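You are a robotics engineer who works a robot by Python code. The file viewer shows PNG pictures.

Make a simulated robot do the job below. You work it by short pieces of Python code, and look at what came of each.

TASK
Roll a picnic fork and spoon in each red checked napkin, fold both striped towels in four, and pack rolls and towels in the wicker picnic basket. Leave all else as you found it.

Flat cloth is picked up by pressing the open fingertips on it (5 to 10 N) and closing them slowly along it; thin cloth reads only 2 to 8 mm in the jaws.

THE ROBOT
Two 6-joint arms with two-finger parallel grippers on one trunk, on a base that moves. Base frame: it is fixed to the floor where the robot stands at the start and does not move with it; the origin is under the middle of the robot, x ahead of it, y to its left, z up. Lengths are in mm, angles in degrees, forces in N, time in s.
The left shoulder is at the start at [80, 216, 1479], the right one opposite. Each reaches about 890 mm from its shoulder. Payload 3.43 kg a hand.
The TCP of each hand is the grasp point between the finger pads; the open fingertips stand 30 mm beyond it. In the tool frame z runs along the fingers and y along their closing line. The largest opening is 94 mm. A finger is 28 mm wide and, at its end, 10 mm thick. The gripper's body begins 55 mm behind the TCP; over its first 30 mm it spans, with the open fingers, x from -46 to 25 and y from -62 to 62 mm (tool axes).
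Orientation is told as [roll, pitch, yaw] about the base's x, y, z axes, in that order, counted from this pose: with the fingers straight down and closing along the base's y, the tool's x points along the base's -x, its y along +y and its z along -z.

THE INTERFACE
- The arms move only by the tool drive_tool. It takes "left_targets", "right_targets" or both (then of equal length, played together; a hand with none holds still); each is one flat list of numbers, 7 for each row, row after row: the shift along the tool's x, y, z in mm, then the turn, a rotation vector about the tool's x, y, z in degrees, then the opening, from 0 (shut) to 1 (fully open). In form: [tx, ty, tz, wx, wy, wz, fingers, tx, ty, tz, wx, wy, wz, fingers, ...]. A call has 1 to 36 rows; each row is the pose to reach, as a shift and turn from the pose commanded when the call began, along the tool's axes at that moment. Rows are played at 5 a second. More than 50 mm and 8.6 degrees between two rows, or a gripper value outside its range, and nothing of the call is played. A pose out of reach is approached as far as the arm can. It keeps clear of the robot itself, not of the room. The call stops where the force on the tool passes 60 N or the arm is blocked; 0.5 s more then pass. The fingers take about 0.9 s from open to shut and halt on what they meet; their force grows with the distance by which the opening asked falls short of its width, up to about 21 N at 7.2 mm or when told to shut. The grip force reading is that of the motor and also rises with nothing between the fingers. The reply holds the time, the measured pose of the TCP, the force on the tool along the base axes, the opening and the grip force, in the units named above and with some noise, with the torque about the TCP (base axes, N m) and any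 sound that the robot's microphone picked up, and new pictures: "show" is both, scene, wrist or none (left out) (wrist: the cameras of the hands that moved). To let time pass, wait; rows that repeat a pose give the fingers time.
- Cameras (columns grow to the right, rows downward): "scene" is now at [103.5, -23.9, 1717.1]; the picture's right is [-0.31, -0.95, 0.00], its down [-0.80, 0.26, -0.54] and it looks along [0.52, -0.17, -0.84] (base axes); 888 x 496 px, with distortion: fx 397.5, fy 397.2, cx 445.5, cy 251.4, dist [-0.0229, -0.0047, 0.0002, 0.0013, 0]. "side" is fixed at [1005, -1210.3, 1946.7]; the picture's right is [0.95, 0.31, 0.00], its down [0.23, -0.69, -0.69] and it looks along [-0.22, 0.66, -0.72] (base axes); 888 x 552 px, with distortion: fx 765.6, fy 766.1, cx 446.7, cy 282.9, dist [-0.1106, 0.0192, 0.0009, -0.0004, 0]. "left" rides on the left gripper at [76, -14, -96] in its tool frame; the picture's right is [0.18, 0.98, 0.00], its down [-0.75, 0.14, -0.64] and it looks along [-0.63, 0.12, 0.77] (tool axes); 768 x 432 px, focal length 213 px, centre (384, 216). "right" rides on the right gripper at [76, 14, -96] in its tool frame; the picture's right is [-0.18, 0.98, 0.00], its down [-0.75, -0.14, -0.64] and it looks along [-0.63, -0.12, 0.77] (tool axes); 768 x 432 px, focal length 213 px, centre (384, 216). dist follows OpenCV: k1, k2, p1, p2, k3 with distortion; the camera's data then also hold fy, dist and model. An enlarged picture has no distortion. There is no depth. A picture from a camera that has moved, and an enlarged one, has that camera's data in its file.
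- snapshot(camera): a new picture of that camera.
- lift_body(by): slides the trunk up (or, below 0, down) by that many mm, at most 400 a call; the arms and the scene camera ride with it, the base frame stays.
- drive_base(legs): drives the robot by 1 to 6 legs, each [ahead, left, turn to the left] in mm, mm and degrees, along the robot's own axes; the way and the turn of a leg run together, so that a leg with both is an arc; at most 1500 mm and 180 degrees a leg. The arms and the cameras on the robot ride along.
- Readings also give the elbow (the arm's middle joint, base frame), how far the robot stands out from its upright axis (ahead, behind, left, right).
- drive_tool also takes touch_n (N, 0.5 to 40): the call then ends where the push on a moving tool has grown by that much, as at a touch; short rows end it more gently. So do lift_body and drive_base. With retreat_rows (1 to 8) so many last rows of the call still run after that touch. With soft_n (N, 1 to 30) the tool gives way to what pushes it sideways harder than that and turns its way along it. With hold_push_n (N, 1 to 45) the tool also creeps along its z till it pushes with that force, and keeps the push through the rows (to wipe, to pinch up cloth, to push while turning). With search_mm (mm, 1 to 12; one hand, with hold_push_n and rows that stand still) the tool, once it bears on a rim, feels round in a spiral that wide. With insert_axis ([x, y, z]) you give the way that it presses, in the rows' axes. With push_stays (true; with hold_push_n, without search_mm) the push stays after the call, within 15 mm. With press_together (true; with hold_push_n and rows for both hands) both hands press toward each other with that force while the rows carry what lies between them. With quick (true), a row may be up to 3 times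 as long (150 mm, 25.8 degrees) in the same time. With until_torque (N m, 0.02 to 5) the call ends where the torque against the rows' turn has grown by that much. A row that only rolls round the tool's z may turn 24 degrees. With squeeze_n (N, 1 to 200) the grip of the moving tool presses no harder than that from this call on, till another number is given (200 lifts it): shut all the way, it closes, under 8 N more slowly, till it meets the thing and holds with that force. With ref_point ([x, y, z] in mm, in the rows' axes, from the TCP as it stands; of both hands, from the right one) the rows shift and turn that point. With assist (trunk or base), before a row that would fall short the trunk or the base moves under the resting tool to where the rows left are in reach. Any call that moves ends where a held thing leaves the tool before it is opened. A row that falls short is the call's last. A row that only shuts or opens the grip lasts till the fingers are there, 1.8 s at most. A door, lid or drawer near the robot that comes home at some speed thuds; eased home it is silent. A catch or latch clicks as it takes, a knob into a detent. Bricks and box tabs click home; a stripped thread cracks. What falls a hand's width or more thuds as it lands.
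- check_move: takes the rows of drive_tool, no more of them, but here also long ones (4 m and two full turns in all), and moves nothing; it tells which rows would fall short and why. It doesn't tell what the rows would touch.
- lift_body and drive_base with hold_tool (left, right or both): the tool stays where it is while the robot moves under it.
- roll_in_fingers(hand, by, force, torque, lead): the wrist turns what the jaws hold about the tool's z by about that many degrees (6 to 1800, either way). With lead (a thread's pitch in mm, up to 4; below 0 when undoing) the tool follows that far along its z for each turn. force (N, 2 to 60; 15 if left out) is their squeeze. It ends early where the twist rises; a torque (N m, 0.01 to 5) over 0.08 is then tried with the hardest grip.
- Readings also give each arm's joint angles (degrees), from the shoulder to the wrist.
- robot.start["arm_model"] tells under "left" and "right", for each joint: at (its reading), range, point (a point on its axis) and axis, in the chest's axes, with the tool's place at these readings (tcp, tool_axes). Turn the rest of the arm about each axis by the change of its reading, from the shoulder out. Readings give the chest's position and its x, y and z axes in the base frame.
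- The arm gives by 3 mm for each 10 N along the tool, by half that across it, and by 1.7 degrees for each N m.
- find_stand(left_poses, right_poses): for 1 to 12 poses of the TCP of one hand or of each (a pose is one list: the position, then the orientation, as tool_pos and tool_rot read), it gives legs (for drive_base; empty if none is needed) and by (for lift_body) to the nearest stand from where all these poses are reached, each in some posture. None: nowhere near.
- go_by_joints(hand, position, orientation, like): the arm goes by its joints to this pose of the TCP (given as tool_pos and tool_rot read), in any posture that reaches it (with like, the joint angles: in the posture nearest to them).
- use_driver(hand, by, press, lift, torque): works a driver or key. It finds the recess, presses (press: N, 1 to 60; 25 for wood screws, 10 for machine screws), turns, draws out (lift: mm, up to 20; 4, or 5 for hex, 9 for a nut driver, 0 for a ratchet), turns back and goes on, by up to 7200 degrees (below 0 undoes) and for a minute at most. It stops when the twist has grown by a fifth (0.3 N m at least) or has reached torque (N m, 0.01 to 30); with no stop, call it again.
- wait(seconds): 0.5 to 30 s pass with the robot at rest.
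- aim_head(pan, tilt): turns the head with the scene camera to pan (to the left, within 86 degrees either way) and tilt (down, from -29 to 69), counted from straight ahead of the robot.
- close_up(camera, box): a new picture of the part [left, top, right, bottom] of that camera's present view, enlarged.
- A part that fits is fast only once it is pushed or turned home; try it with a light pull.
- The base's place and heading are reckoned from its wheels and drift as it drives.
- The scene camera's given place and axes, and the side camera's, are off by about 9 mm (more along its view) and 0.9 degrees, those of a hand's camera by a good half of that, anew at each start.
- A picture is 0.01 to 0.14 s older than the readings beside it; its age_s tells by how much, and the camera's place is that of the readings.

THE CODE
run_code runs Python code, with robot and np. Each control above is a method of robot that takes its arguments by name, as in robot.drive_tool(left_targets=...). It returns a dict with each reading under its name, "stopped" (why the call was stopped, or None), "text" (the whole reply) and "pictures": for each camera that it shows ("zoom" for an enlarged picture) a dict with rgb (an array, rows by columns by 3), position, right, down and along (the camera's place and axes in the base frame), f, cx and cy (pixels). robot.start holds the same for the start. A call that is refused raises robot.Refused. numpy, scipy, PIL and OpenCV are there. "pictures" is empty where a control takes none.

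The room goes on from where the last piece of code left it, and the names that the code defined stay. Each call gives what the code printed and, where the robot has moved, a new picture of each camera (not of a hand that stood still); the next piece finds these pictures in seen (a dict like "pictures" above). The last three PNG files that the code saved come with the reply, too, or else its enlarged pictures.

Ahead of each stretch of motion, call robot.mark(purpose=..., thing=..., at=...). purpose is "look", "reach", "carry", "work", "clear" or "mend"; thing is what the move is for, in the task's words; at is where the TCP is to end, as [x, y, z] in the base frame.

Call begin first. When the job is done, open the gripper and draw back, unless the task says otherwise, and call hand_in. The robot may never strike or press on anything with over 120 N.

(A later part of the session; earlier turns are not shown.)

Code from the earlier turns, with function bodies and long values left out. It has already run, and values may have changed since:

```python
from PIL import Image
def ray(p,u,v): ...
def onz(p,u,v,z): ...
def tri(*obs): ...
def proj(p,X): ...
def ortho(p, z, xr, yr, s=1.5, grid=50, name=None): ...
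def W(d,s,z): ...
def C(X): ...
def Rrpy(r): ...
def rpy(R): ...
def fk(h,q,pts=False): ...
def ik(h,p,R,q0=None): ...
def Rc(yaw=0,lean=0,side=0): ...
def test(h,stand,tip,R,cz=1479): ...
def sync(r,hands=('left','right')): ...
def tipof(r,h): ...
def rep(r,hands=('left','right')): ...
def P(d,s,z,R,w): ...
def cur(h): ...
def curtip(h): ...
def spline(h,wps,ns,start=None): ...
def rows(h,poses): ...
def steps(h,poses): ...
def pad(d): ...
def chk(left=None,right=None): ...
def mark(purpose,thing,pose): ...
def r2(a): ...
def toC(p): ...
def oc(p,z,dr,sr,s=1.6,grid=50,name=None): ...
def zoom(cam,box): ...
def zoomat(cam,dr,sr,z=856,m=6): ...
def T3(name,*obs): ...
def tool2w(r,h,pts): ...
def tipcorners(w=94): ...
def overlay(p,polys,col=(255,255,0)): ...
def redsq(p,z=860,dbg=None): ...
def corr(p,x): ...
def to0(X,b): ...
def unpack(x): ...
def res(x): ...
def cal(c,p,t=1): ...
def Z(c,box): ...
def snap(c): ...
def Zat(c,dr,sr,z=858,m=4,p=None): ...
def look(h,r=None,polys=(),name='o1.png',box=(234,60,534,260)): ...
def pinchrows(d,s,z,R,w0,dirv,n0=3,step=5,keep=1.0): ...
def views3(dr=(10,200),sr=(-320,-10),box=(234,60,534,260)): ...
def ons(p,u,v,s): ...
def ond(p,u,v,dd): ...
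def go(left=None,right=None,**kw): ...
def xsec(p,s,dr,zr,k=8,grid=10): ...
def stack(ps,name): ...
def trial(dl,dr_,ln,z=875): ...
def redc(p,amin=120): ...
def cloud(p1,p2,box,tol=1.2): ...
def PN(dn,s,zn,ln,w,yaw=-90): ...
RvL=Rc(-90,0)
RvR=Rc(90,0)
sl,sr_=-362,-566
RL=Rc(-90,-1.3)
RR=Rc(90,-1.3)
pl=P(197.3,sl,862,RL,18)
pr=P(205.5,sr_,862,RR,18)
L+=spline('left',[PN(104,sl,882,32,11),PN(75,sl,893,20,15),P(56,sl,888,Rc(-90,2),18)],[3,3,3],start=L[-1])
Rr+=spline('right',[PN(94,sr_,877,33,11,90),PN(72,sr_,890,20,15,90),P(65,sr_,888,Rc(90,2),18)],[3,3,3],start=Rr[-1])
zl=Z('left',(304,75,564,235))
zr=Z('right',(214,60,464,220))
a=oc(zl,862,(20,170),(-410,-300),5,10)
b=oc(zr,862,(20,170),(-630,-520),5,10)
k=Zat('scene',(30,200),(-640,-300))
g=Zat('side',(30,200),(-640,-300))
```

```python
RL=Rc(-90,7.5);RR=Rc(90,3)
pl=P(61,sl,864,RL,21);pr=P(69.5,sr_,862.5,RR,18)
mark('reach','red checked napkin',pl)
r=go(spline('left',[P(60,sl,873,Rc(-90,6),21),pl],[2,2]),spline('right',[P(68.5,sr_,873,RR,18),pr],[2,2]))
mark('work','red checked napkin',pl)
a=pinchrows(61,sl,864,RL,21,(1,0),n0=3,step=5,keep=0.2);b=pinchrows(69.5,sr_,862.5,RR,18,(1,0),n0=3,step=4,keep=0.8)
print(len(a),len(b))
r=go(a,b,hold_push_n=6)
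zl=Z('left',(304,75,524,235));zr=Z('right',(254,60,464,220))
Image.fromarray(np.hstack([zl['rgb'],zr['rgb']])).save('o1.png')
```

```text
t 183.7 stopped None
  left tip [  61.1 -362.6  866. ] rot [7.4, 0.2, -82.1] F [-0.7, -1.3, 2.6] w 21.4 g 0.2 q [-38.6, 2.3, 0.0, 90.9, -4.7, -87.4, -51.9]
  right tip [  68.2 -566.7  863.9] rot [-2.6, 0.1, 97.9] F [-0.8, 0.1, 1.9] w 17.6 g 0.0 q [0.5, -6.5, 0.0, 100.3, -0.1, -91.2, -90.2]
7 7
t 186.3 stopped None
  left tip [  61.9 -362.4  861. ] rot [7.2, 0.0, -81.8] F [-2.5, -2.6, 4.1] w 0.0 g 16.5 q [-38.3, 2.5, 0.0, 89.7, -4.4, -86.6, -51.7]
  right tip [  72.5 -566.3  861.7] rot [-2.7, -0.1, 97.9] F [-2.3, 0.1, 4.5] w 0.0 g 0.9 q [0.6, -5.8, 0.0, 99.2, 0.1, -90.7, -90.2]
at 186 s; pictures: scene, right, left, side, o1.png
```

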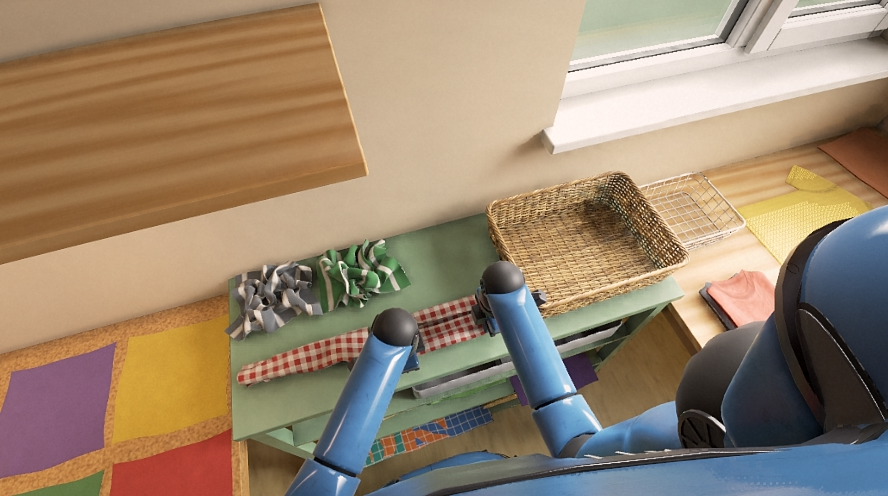

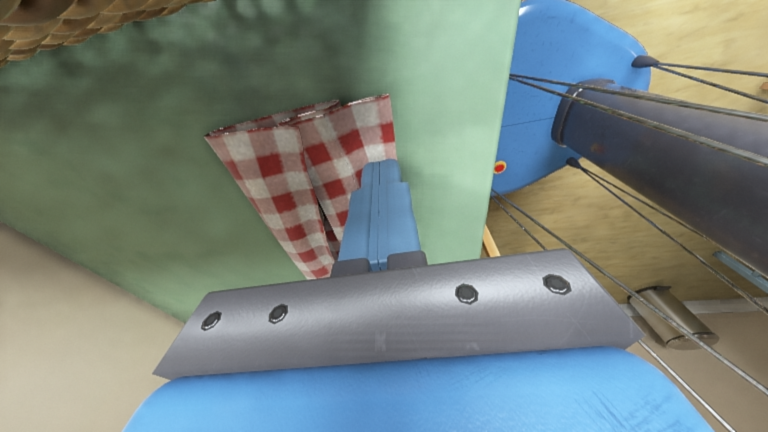

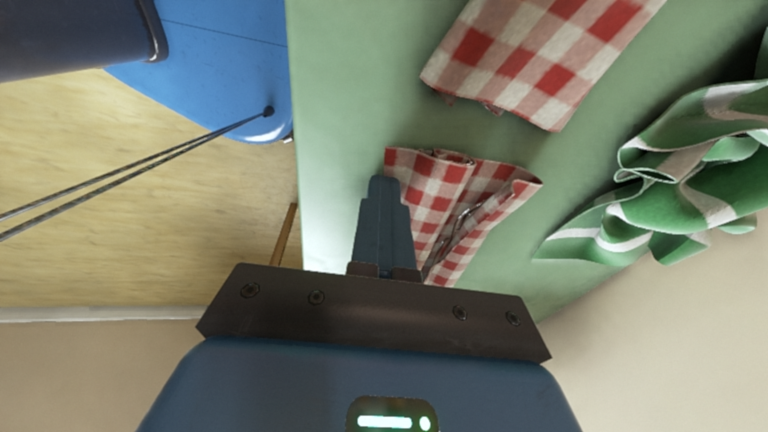

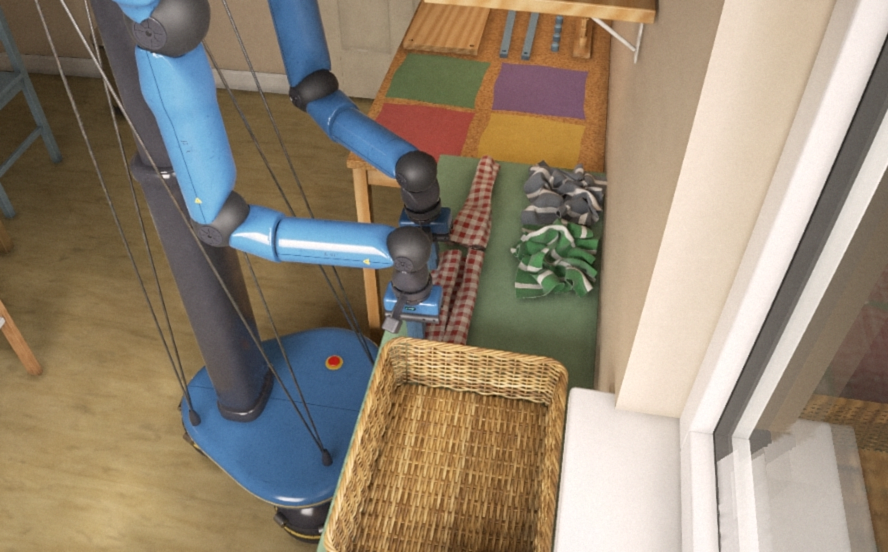

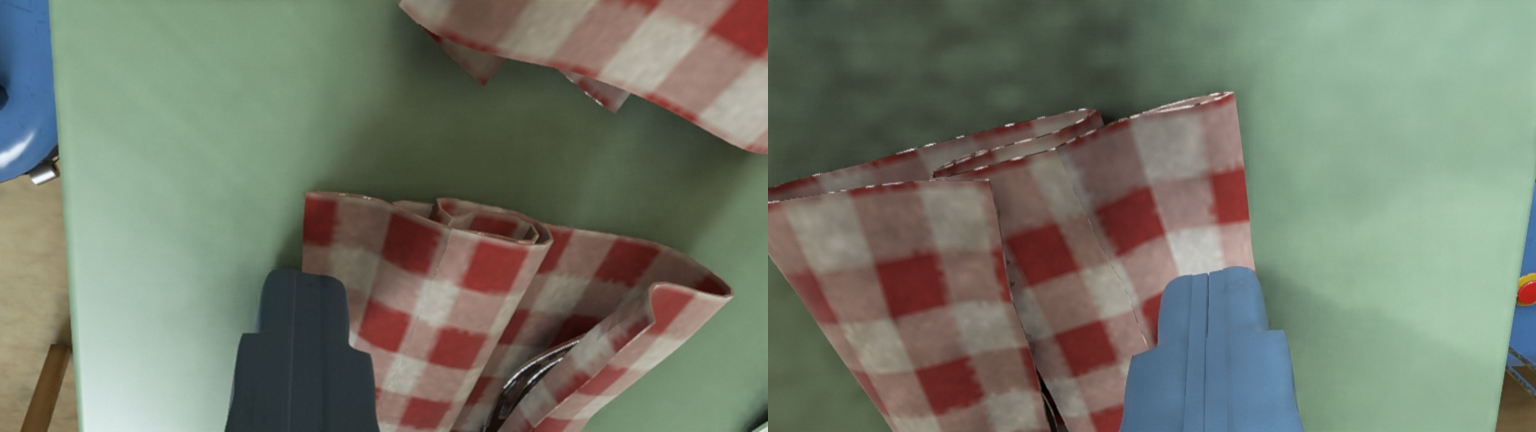

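```python
mark('mend','red checked napkin',P(45,sl,868,RvL,18))
L=[P(62,sl,861.2,Rc(-90,2),0),P(61,sl,861.2,Rc(-90,-2),0)]+[P(d,sl,861.2,Rc(-90,-2),0) for d in (55,49,43,38)]
Rr=[P(72.5,sr_,861.5,Rc(90,1),0),P(71,sr_,861.5,Rc(90,0),0)]+[P(d,sr_,861.5,Rc(90,0),0) for d in (66,61,56,52)]
r=go(L,Rr,hold_push_n=4)
L=spline('left',[P(38,sl,870,Rc(-90,0),6),P(44,sl,876,Rc(-90,2),18)],[1,3]);Rr=spline('right',[P(52,sr_,870,Rc(90,0),6),P(51,sr_,876,Rc(90,2),18)],[1,3])
r=go(L,Rr)
zl=Z('left',(304,75,564,235));zr=Z('right',(214,60,464,220))
Image.fromarray(np.hstack([zl['rgb'],zr['rgb']])).save('o1.png')
a=oc(zl,862,(10,160),(-410,-300),5,10);b=oc(zr,862,(10,160),(-630,-520),5,10)
Image.fromarray(np.hstack([a,b])).save('o2.png')
```

```text
t 188.0 stopped None
  left tip [  38.4 -362.9  861.5] rot [-1.6, 0.2, -82.2] F [1.2, -0.4, 4.5] w 0.0 g 16.4 q [-37.3, 4.1, 0.0, 88.3, 0.8, -93.8, -53.1]
  right tip [  52.7 -565.7  861.6] rot [-0.2, 0.0, 97.9] F [1.0, 0.0, 3.8] w 0.0 g 0.5 q [0.4, -7.4, 0.0, 100.8, 0.0, -93.3, -90.0]
t 189.3 stopped None
  left tip [  44.1 -362.4  877.2] rot [1.6, 0.0, -82.2] F [1.4, -0.7, -0.3] w 17.9 g 0.0 q [-37.9, 2.8, 0.0, 92.7, -1.0, -94.2, -52.7]
  right tip [  51.  -566.3  877. ] rot [-1.6, -0.1, 97.9] F [0.0, -0.1, -2.3] w 18.2 g 0.2 q [0.5, -8.8, 0.0, 104.9, 0.0, -94.5, -90.1]
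at 189 s; pictures: scene, right, left, side, o1.png, o2.png
```

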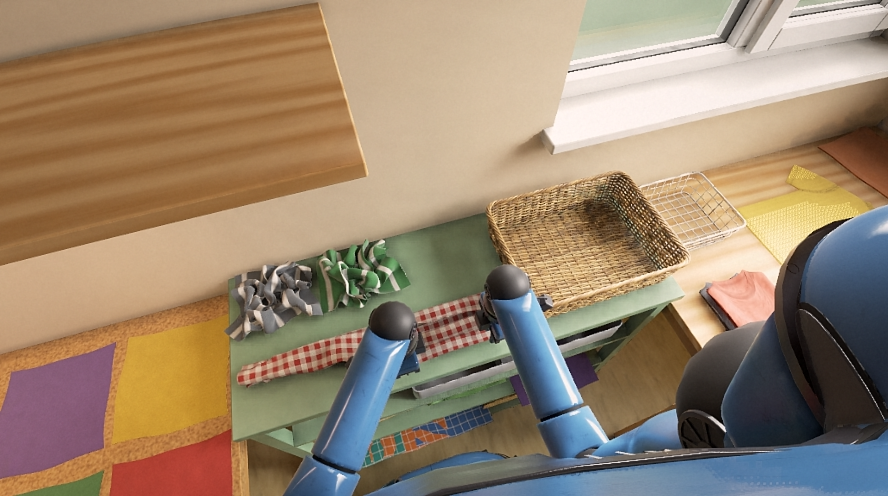

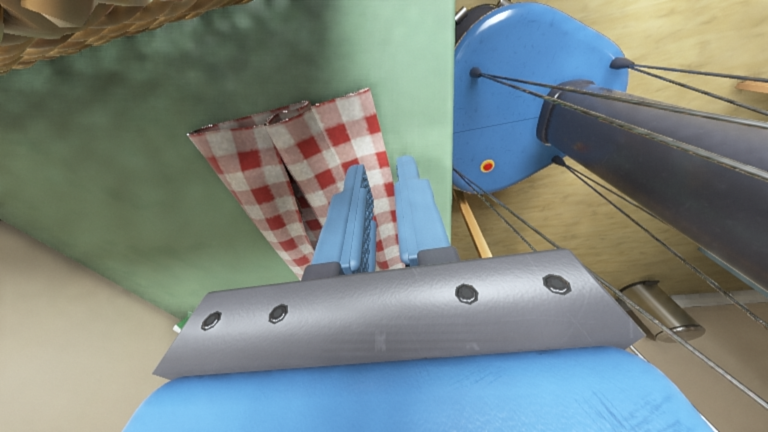

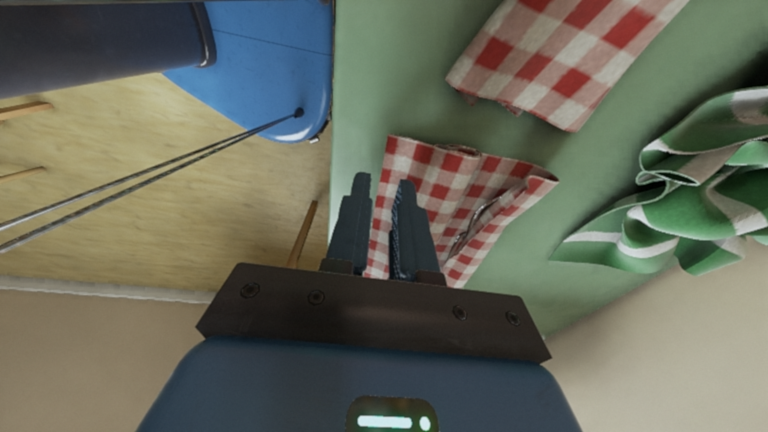

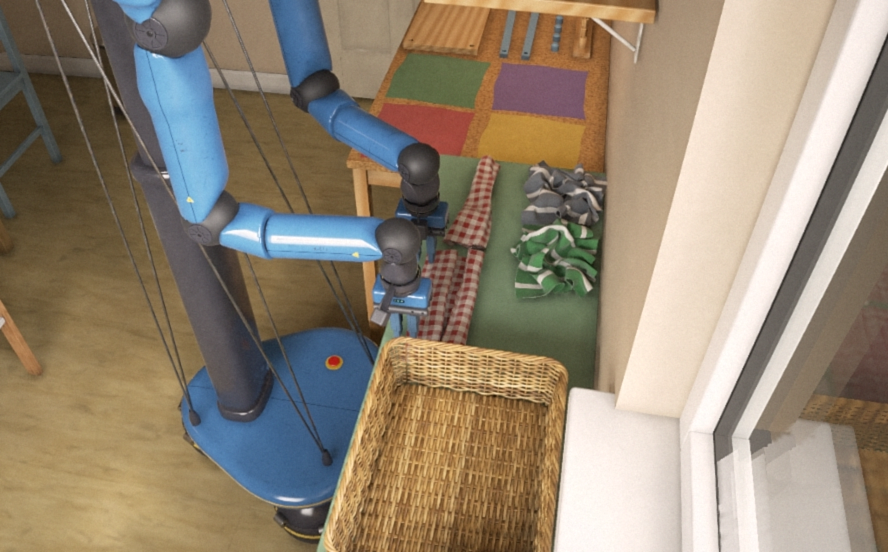

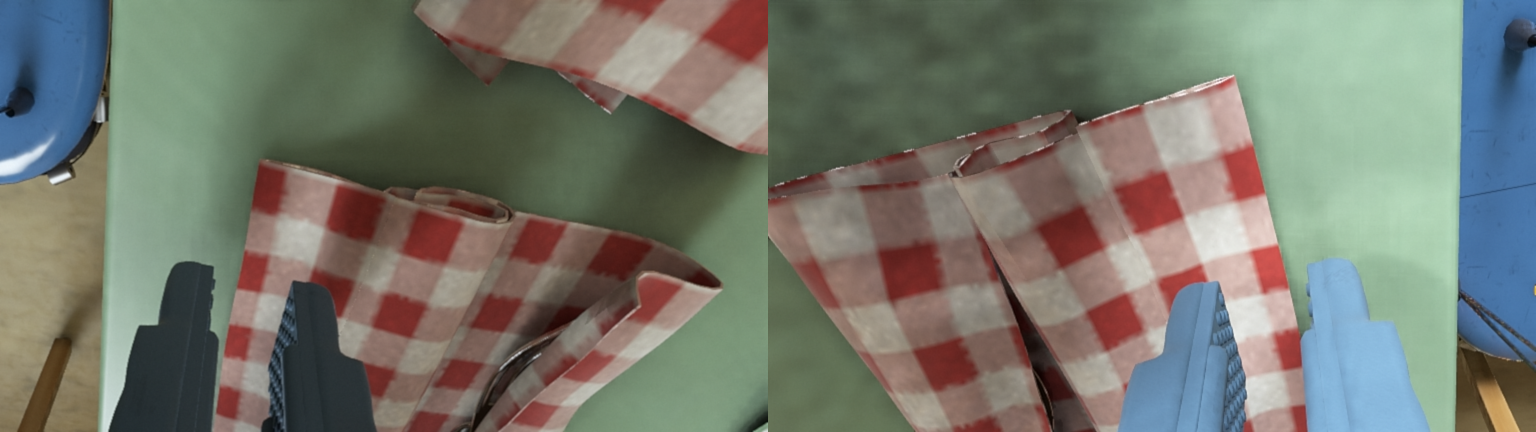

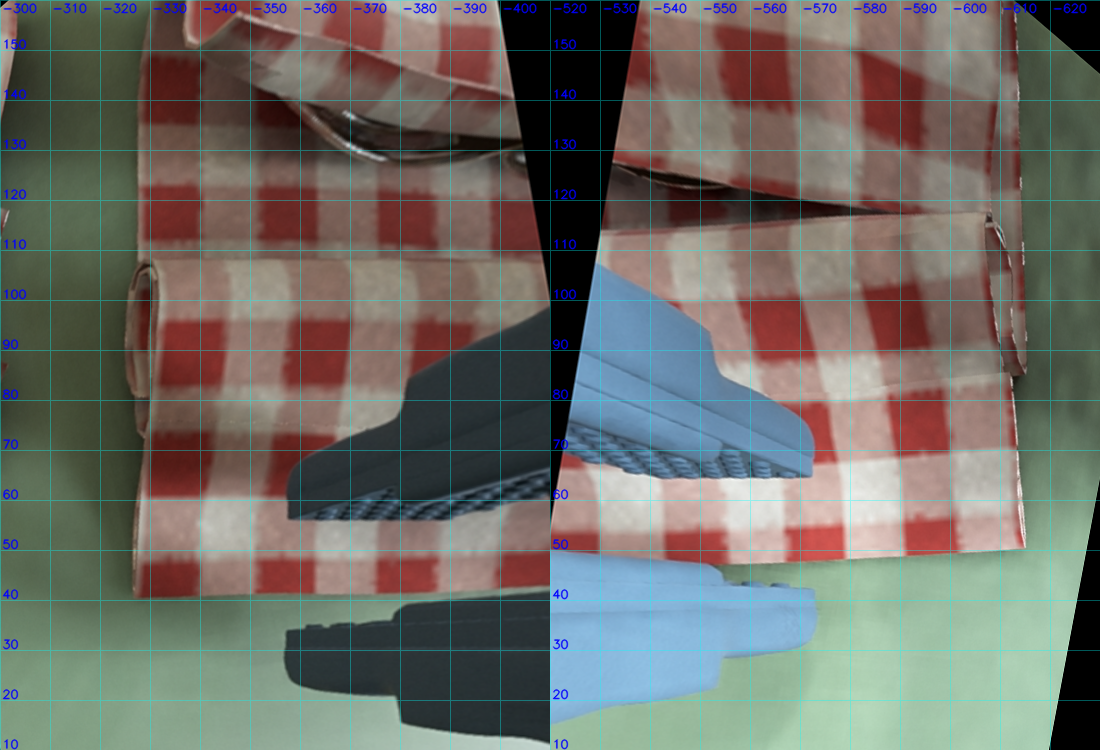

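```python
RL=Rc(-90,3.2);RR=Rc(90,3.2)
pl=P(47.8,sl,861,RL,18);pr=P(53.8,sr_,861,RR,18)
mark('reach','red checked napkin',pl)
r=go(spline('left',[pl],[3]),spline('right',[pr],[3]))
mark('work','red checked napkin',pl)
r=go(pinchrows(47.8,sl,861,RL,18,(1,0),n0=4,step=4),pinchrows(53.8,sr_,861,RR,18,(1,0),n0=4,step=4),hold_push_n=6)
zl=Z('left',(304,75,524,235));zr=Z('right',(254,60,464,220))
Image.fromarray(np.hstack([zl['rgb'],zr['rgb']])).save('o1.png')
```

```text
t 190.4 stopped None
  left tip [  48.  -362.3  861.5] rot [2.6, 0.2, -82.2] F [-0.2, -0.4, -1.3] w 17.9 g 0.1 q [-38.0, 3.0, 0.0, 89.7, -1.7, -90.7, -52.5]
  right tip [  53.1 -566.2  861.5] rot [-2.5, 0.3, 97.8] F [0.7, -0.1, -1.0] w 18.2 g 0.1 q [0.3, -9.0, 0.0, 102.3, -0.3, -90.8, -89.9]
t 192.9 stopped None
  left tip [  54.1 -364.4  862.4] rot [3.3, -0.5, -82.6] F [-0.5, -3.6, 8.3] w 2.5 g 21.1 q [-37.4, 3.6, 0.0, 88.9, -1.5, -89.6, -53.4]
  right tip [  57.7 -565.8  861.9] rot [-2.9, 0.0, 97.9] F [-1.2, 1.2, 6.9] w 4.2 g 21.3 q [0.5, -8.2, 0.0, 101.5, 0.0, -90.4, -90.1]
at 193 s; pictures: scene, right, left, side, o1.png
```

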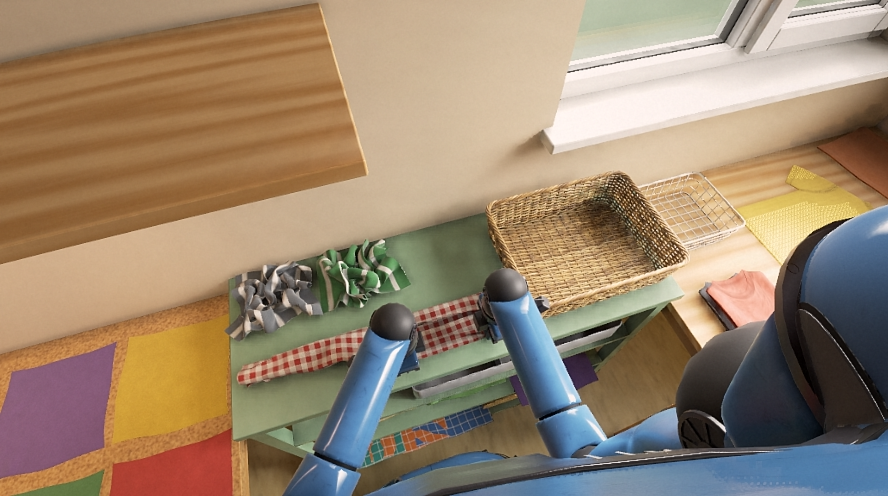

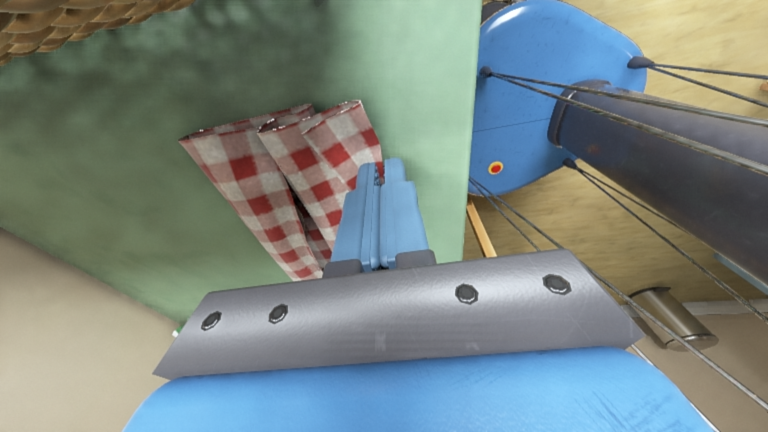

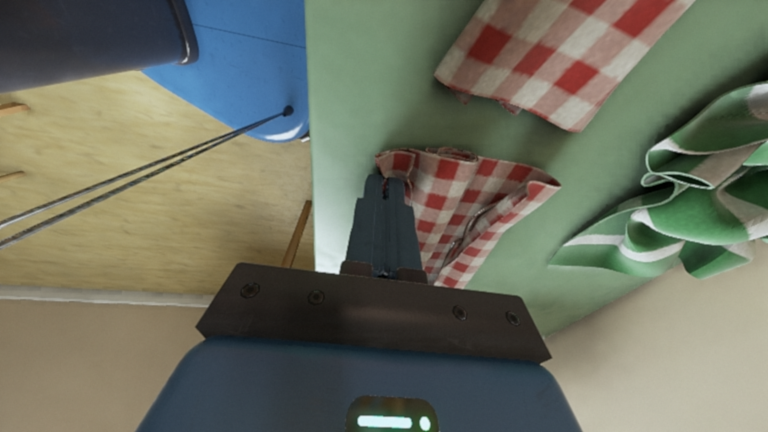

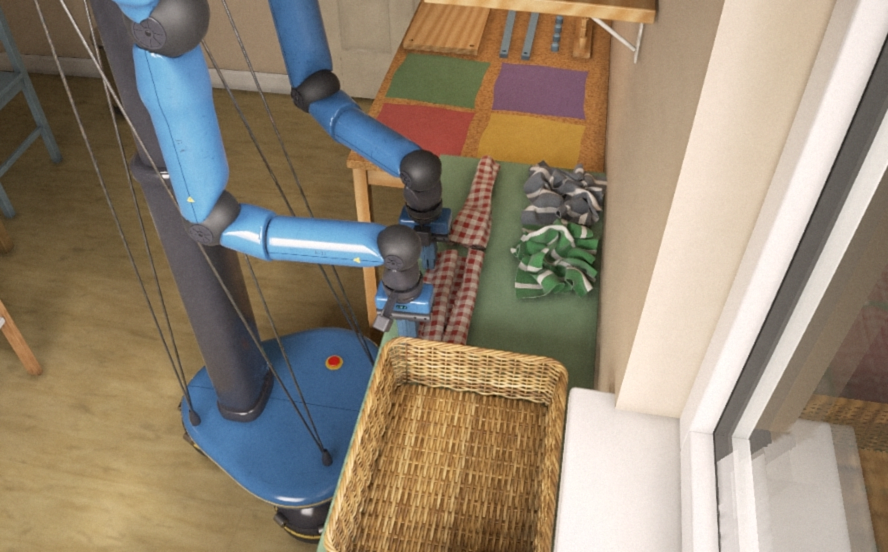

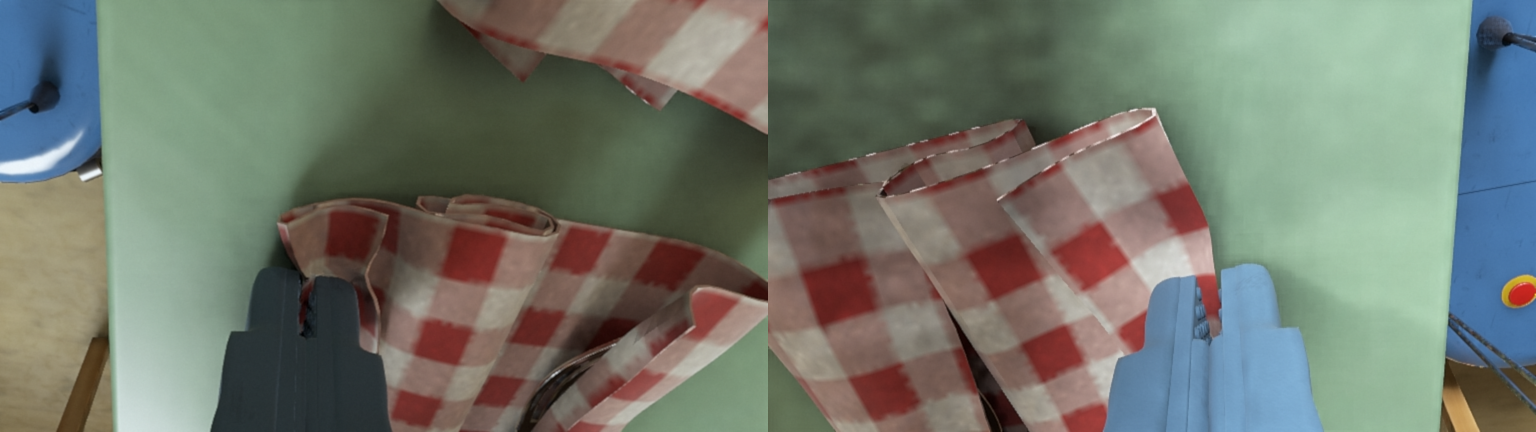

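```python
sl=-363.5
L=spline('left',[P(56,sl,895,Rc(-90,5),0),P(80,sl,975,Rc(-90,12),0),P(118,sl,1030,Rc(-90,18),0)],[2,3,3])
Rr=spline('right',[P(60,sr_,895,Rc(90,5),0),P(82,sr_,975,Rc(90,12),0),P(118,sr_,1028,Rc(90,18),0)],[2,3,3])
mark('work','red checked napkin',P(310,sr_,905,RvR,0))
c=chk(L,Rr)
r=go(L,Rr)
g=Zat('side',(40,200),(-620,-320),z=[860,1040]);k=Zat('scene',(40,200),(-620,-320),z=[860,1040])
Image.fromarray(g['rgb']).save('o2.png');Image.fromarray(k['rgb']).save('o3.png')
zl=Z('left',(234,0,534,230));zr=Z('right',(234,0,534,230))
Image.fromarray(np.hstack([zl['rgb'],zr['rgb']])).save('o1.png')
```

```text
{'left': (8, (np.float64(29.7), np.float64(2.3))), 'right': (8, (np.float64(29.6), np.float64(2.3)))} every row is in reach
t 195.1 stopped None
  left tip [ 118.3 -364.5 1030. ] rot [17.5, 0.6, -82.3] F [0.2, -2.2, -1.5] w 1.7 g 21.2 q [-37.5, 8.9, 0.0, 111.3, -11.4, -106.1, -57.7]
  right tip [ 119.2 -565.7 1029.3] rot [-17.9, 0.1, 97.5] F [-0.6, 0.9, -0.5] w 1.7 g 20.2 q [0.3, -3.4, 0.0, 125.7, -0.2, -104.4, -89.6]
at 196 s; pictures: scene, right, left, side, o2.png, o3.png, o1.png
```

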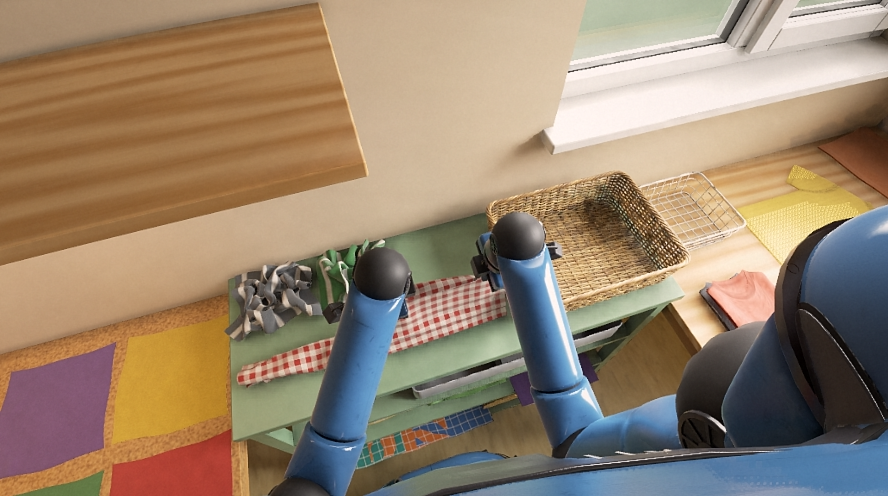

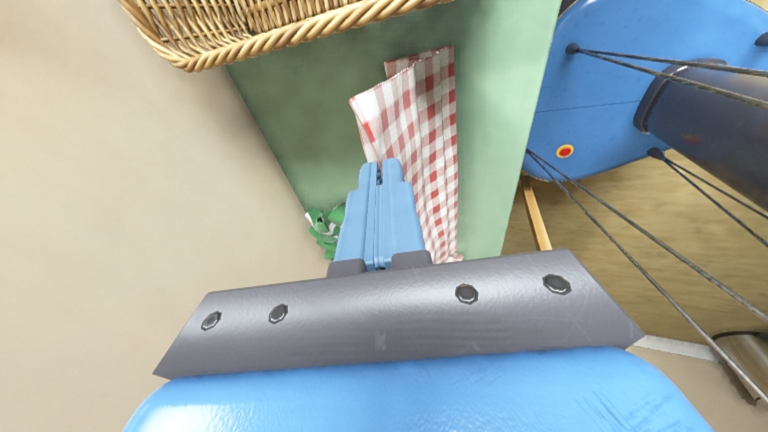

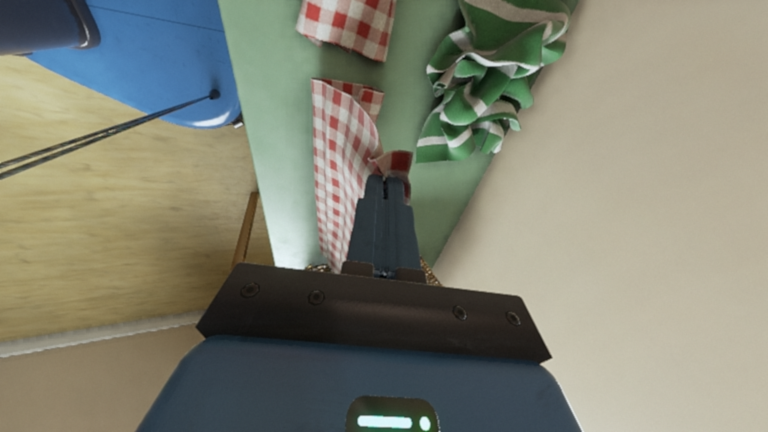

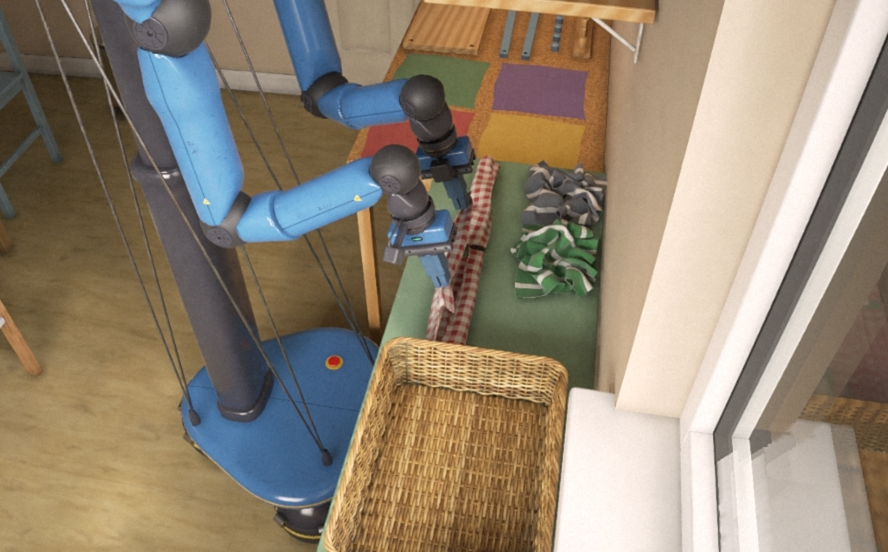

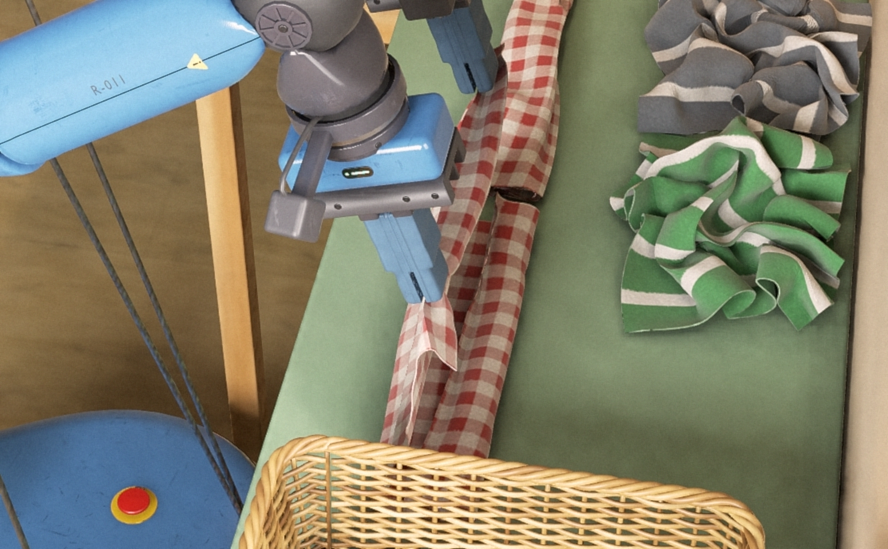

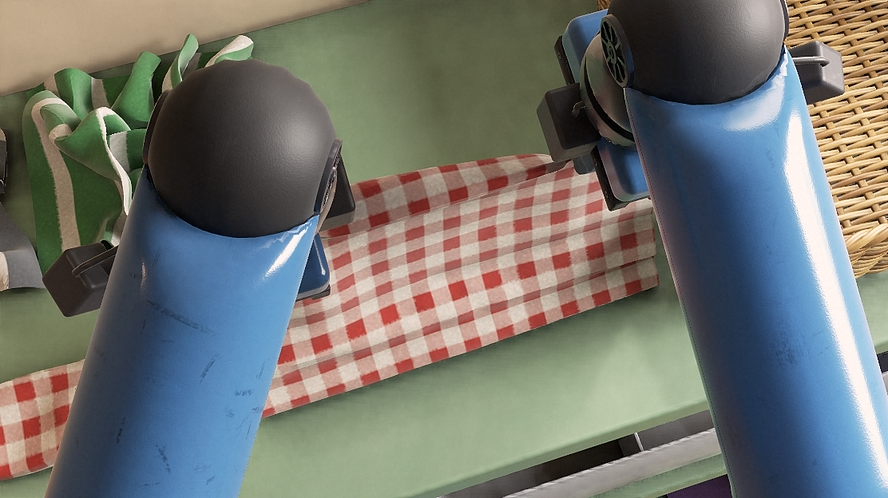

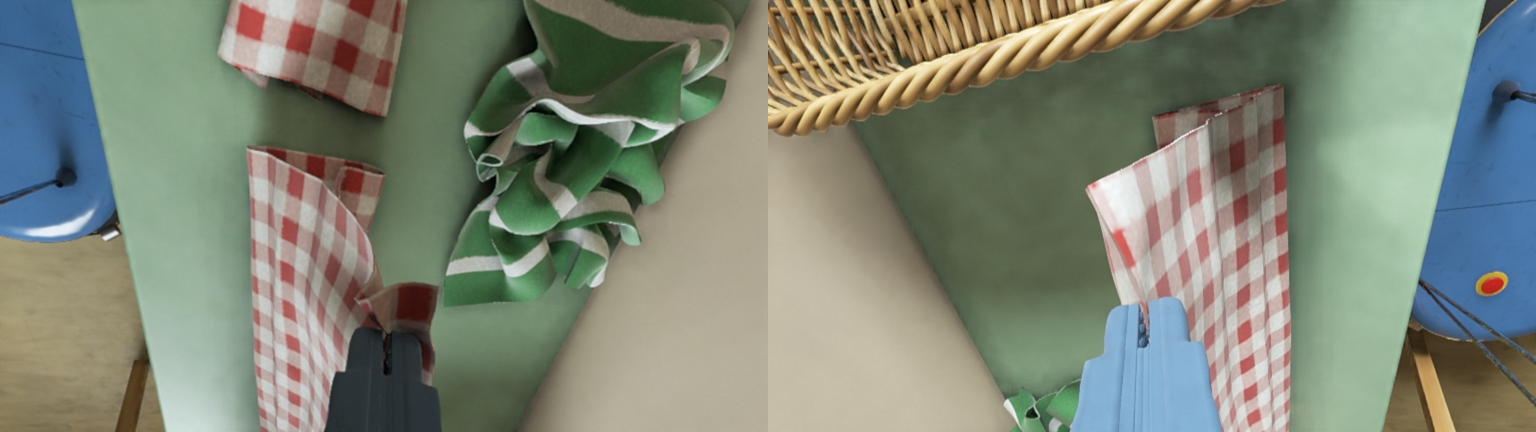

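```python
print([C(onz(zl,u,v,866)) for u,v in [(248,148),(250,250),(258,400),(384,175)]])
print([C(onz(zr,u-768,v,866)) for u,v in [(1284,86),(1287,200),(1290,400),(1153,117)]])
print([C(onz(k,u,v,866)) for u,v in [(280,410),(400,375),(520,335),(657,287)]])
z1=Z('scene',(370,270,530,365));Image.fromarray(z1['rgb']).save('o1.png')
Image.fromarray(Z('left',(300,60,420,190))['rgb']).save('o2.png');Image.fromarray(Z('right',(335,30,475,180))['rgb']).save('o3.png')
```

```text
[array([  79.5, -328.7,  866. ]), array([  79.3, -387. ,  866. ]), array([  83.2, -516.6,  866. ]), array([ 162.9, -331.5,  866. ])]
[array([  88.4, -614.3,  866. ]), array([  85.9, -559.5,  866. ]), array([  80.5, -402.8,  866. ]), array([ 160.8, -613.1,  866. ])]
[array([  82. , -345.3,  866. ]), array([  80.7, -427.5,  866. ]), array([  82.7, -513.4,  866. ]), array([  86.7, -615.8,  866. ])]
at 196 s; pictures: o1.png, o2.png, o3.png
```

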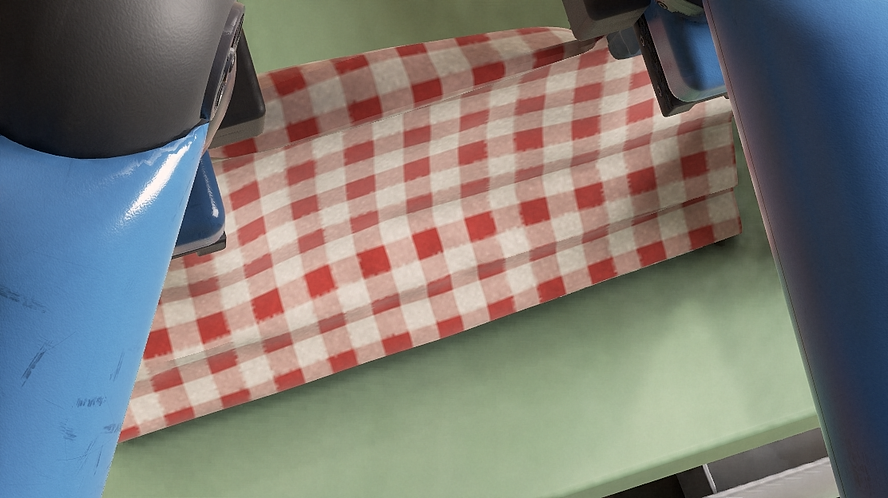

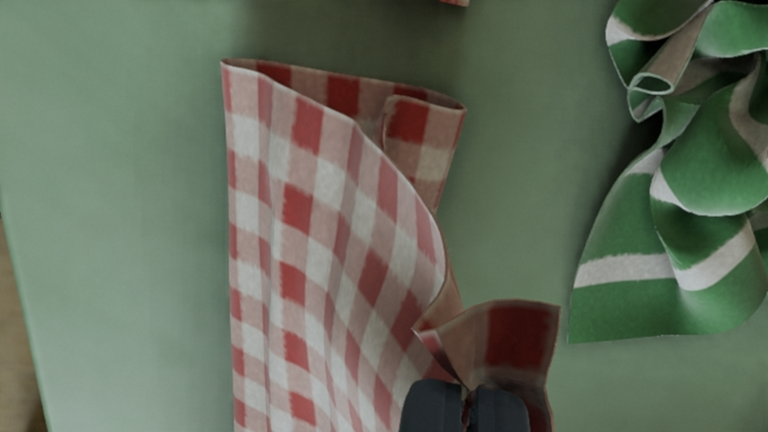

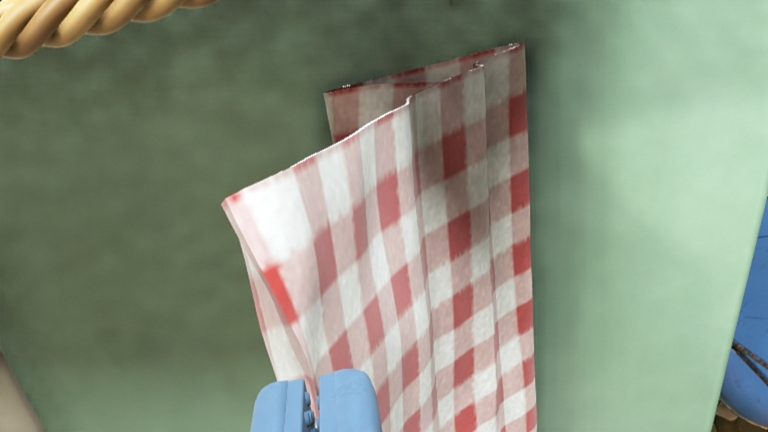

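```python
L=spline('left',[P(160,sl,1058,Rc(-90,22),0),P(204,sl,1063,Rc(-90,25),0)],[2,2])
Rr=spline('right',[P(155,sr_,1050,Rc(90,22),0),P(194,sr_,1052,Rc(90,25),0)],[2,2])
c=chk(L,Rr)
r=go(L,Rr)
k=Z('scene',(365,250,535,365));Image.fromarray(k['rgb']).save('o3.png')
g=Zat('side',(60,240),(-620,-320),z=[860,1060]);Image.fromarray(g['rgb']).save('o2.png')
zl=Z('left',(234,0,534,230));zr=Z('right',(234,0,534,230))
Image.fromarray(np.hstack([zl['rgb'],zr['rgb']])).save('o1.png')
```

```text
{'left': (4, (np.float64(26.4), np.float64(2.0))), 'right': (4, (np.float64(22.4), np.float64(2.0)))} every row is in reach
t 197.1 stopped None
  left tip [ 205.8 -364.8 1061.1] rot [24.5, 0.5, -82.0] F [-0.4, -2.8, -1.3] w 1.7 g 20.8 q [-32.8, 17.3, 0.0, 103.7, -13.5, -99.8, -62.4]
  right tip [ 196.3 -566.  1052.7] rot [-24.8, 0.2, 97.6] F [-0.5, 1.0, -0.6] w 1.7 g 20.6 q [0.3, 5.0, 0.0, 118.7, -0.3, -98.8, -89.7]
at 198 s; pictures: scene, right, left, side, o3.png, o2.png, o1.png
```

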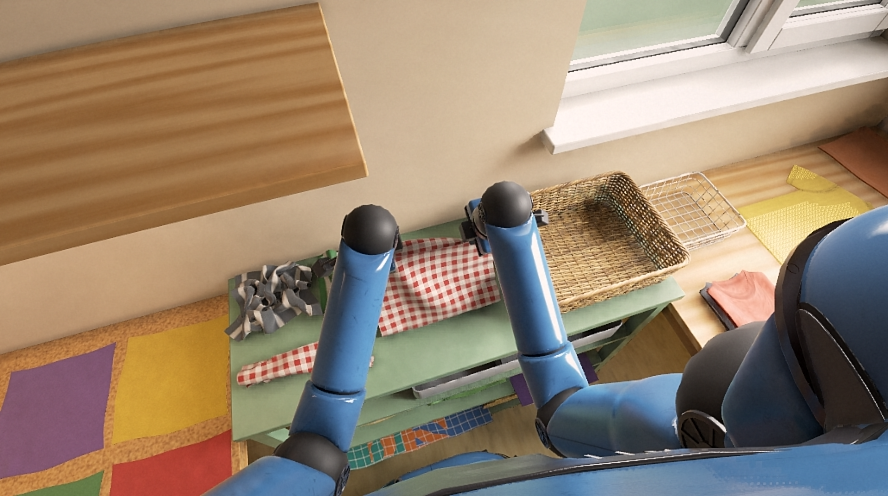

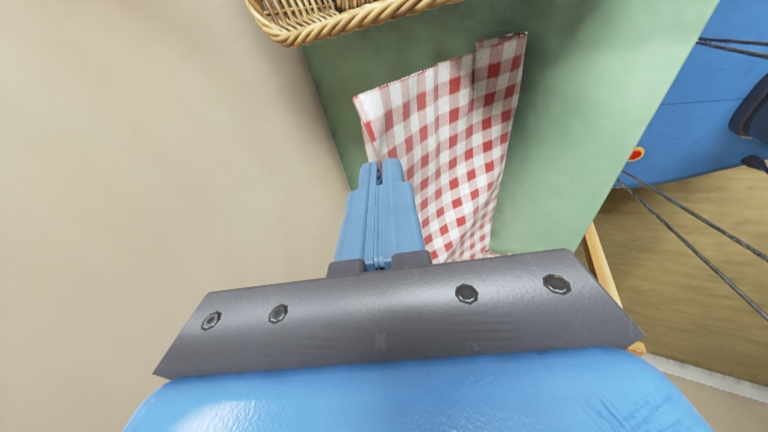

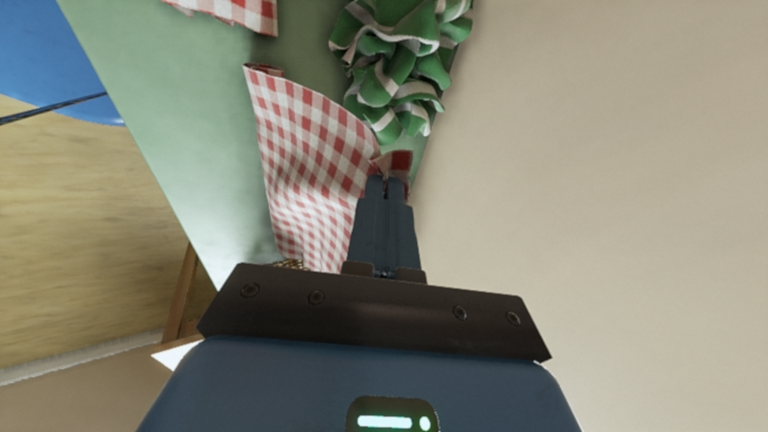

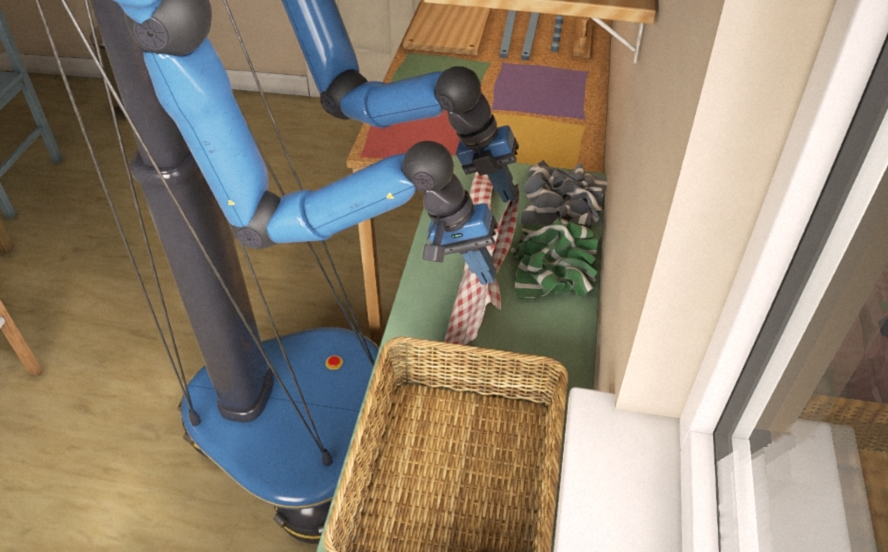

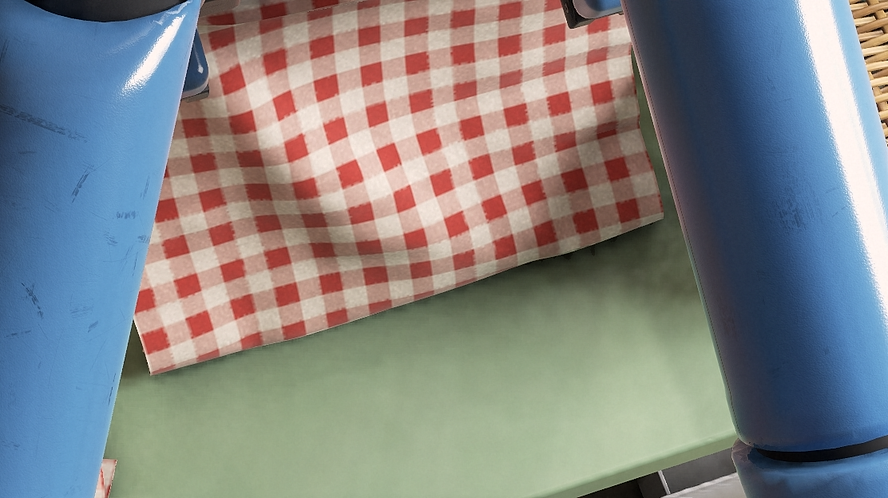

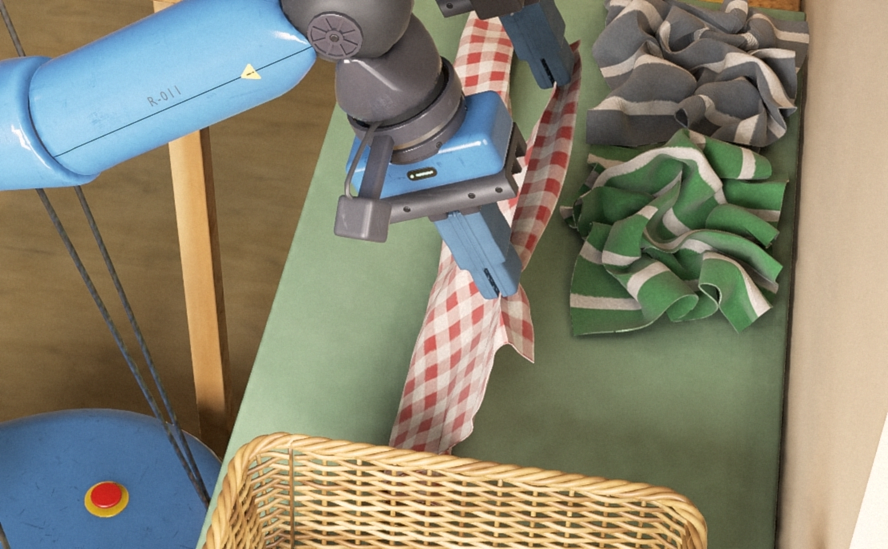

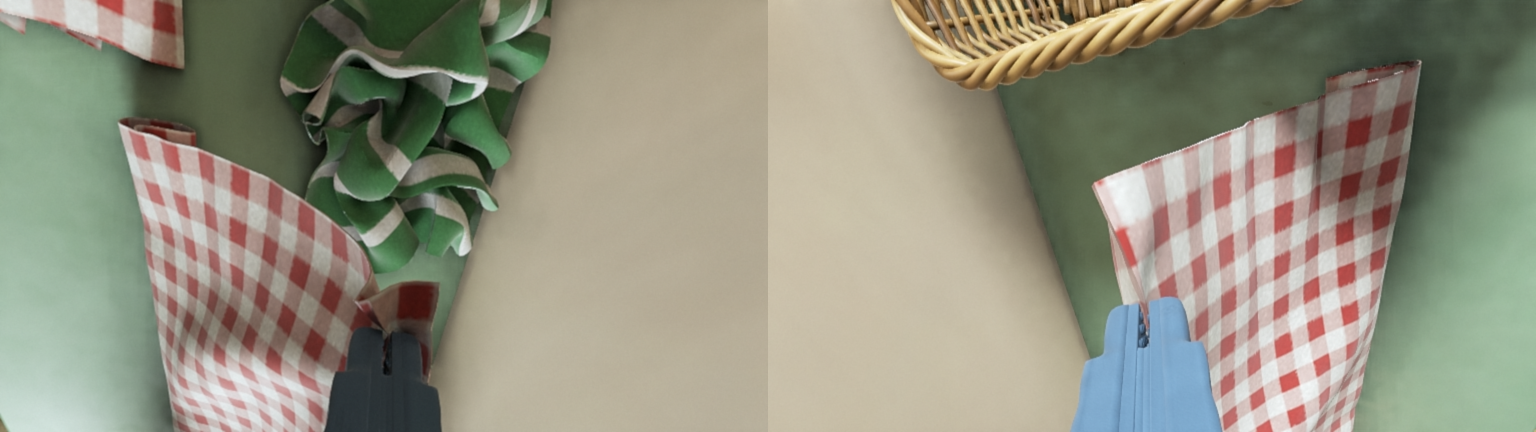

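```python
print([C(onz(zl,u,v,868)) for u,v in [(119,122),(145,240),(160,350),(196,131)]])
print([C(onz(zr,u-768,v,868)) for u,v in [(1421,62),(1407,165),(1385,275),(1360,400),(1327,78)]])
print([C(onz(k,u,v,868)) for u,v in [(151,374),(300,337),(420,300),(520,265),(600,243),(663,217)]])
Image.fromarray(Z('left',(220,40,320,115))['rgb']).save('o2.png');Image.fromarray(Z('right',(450,15,550,100))['rgb']).save('o3.png')
```

```text
[array([ 122.6, -330.3,  868. ]), array([ 125., -394.,  868.]), array([ 121.8, -478.4,  868. ]), array([ 161.4, -329. ,  868. ])]
[array([ 123.9, -612.2,  868. ]), array([ 121.7, -567.8,  868. ]), array([ 122.6, -504.6,  868. ]), array([ 124.2, -397.5,  868. ]), array([ 166.2, -613.4,  868. ])]
[array([ 123.5, -330.1,  868. ]), array([ 119.4, -409.3,  868. ]), array([ 119.8, -475.6,  868. ]), array([ 122.5, -533. ,  868. ]), array([ 121.4, -578.6,  868. ]), array([ 125.3, -617. ,  868. ])]
at 198 s; pictures: o2.png, o3.png
```

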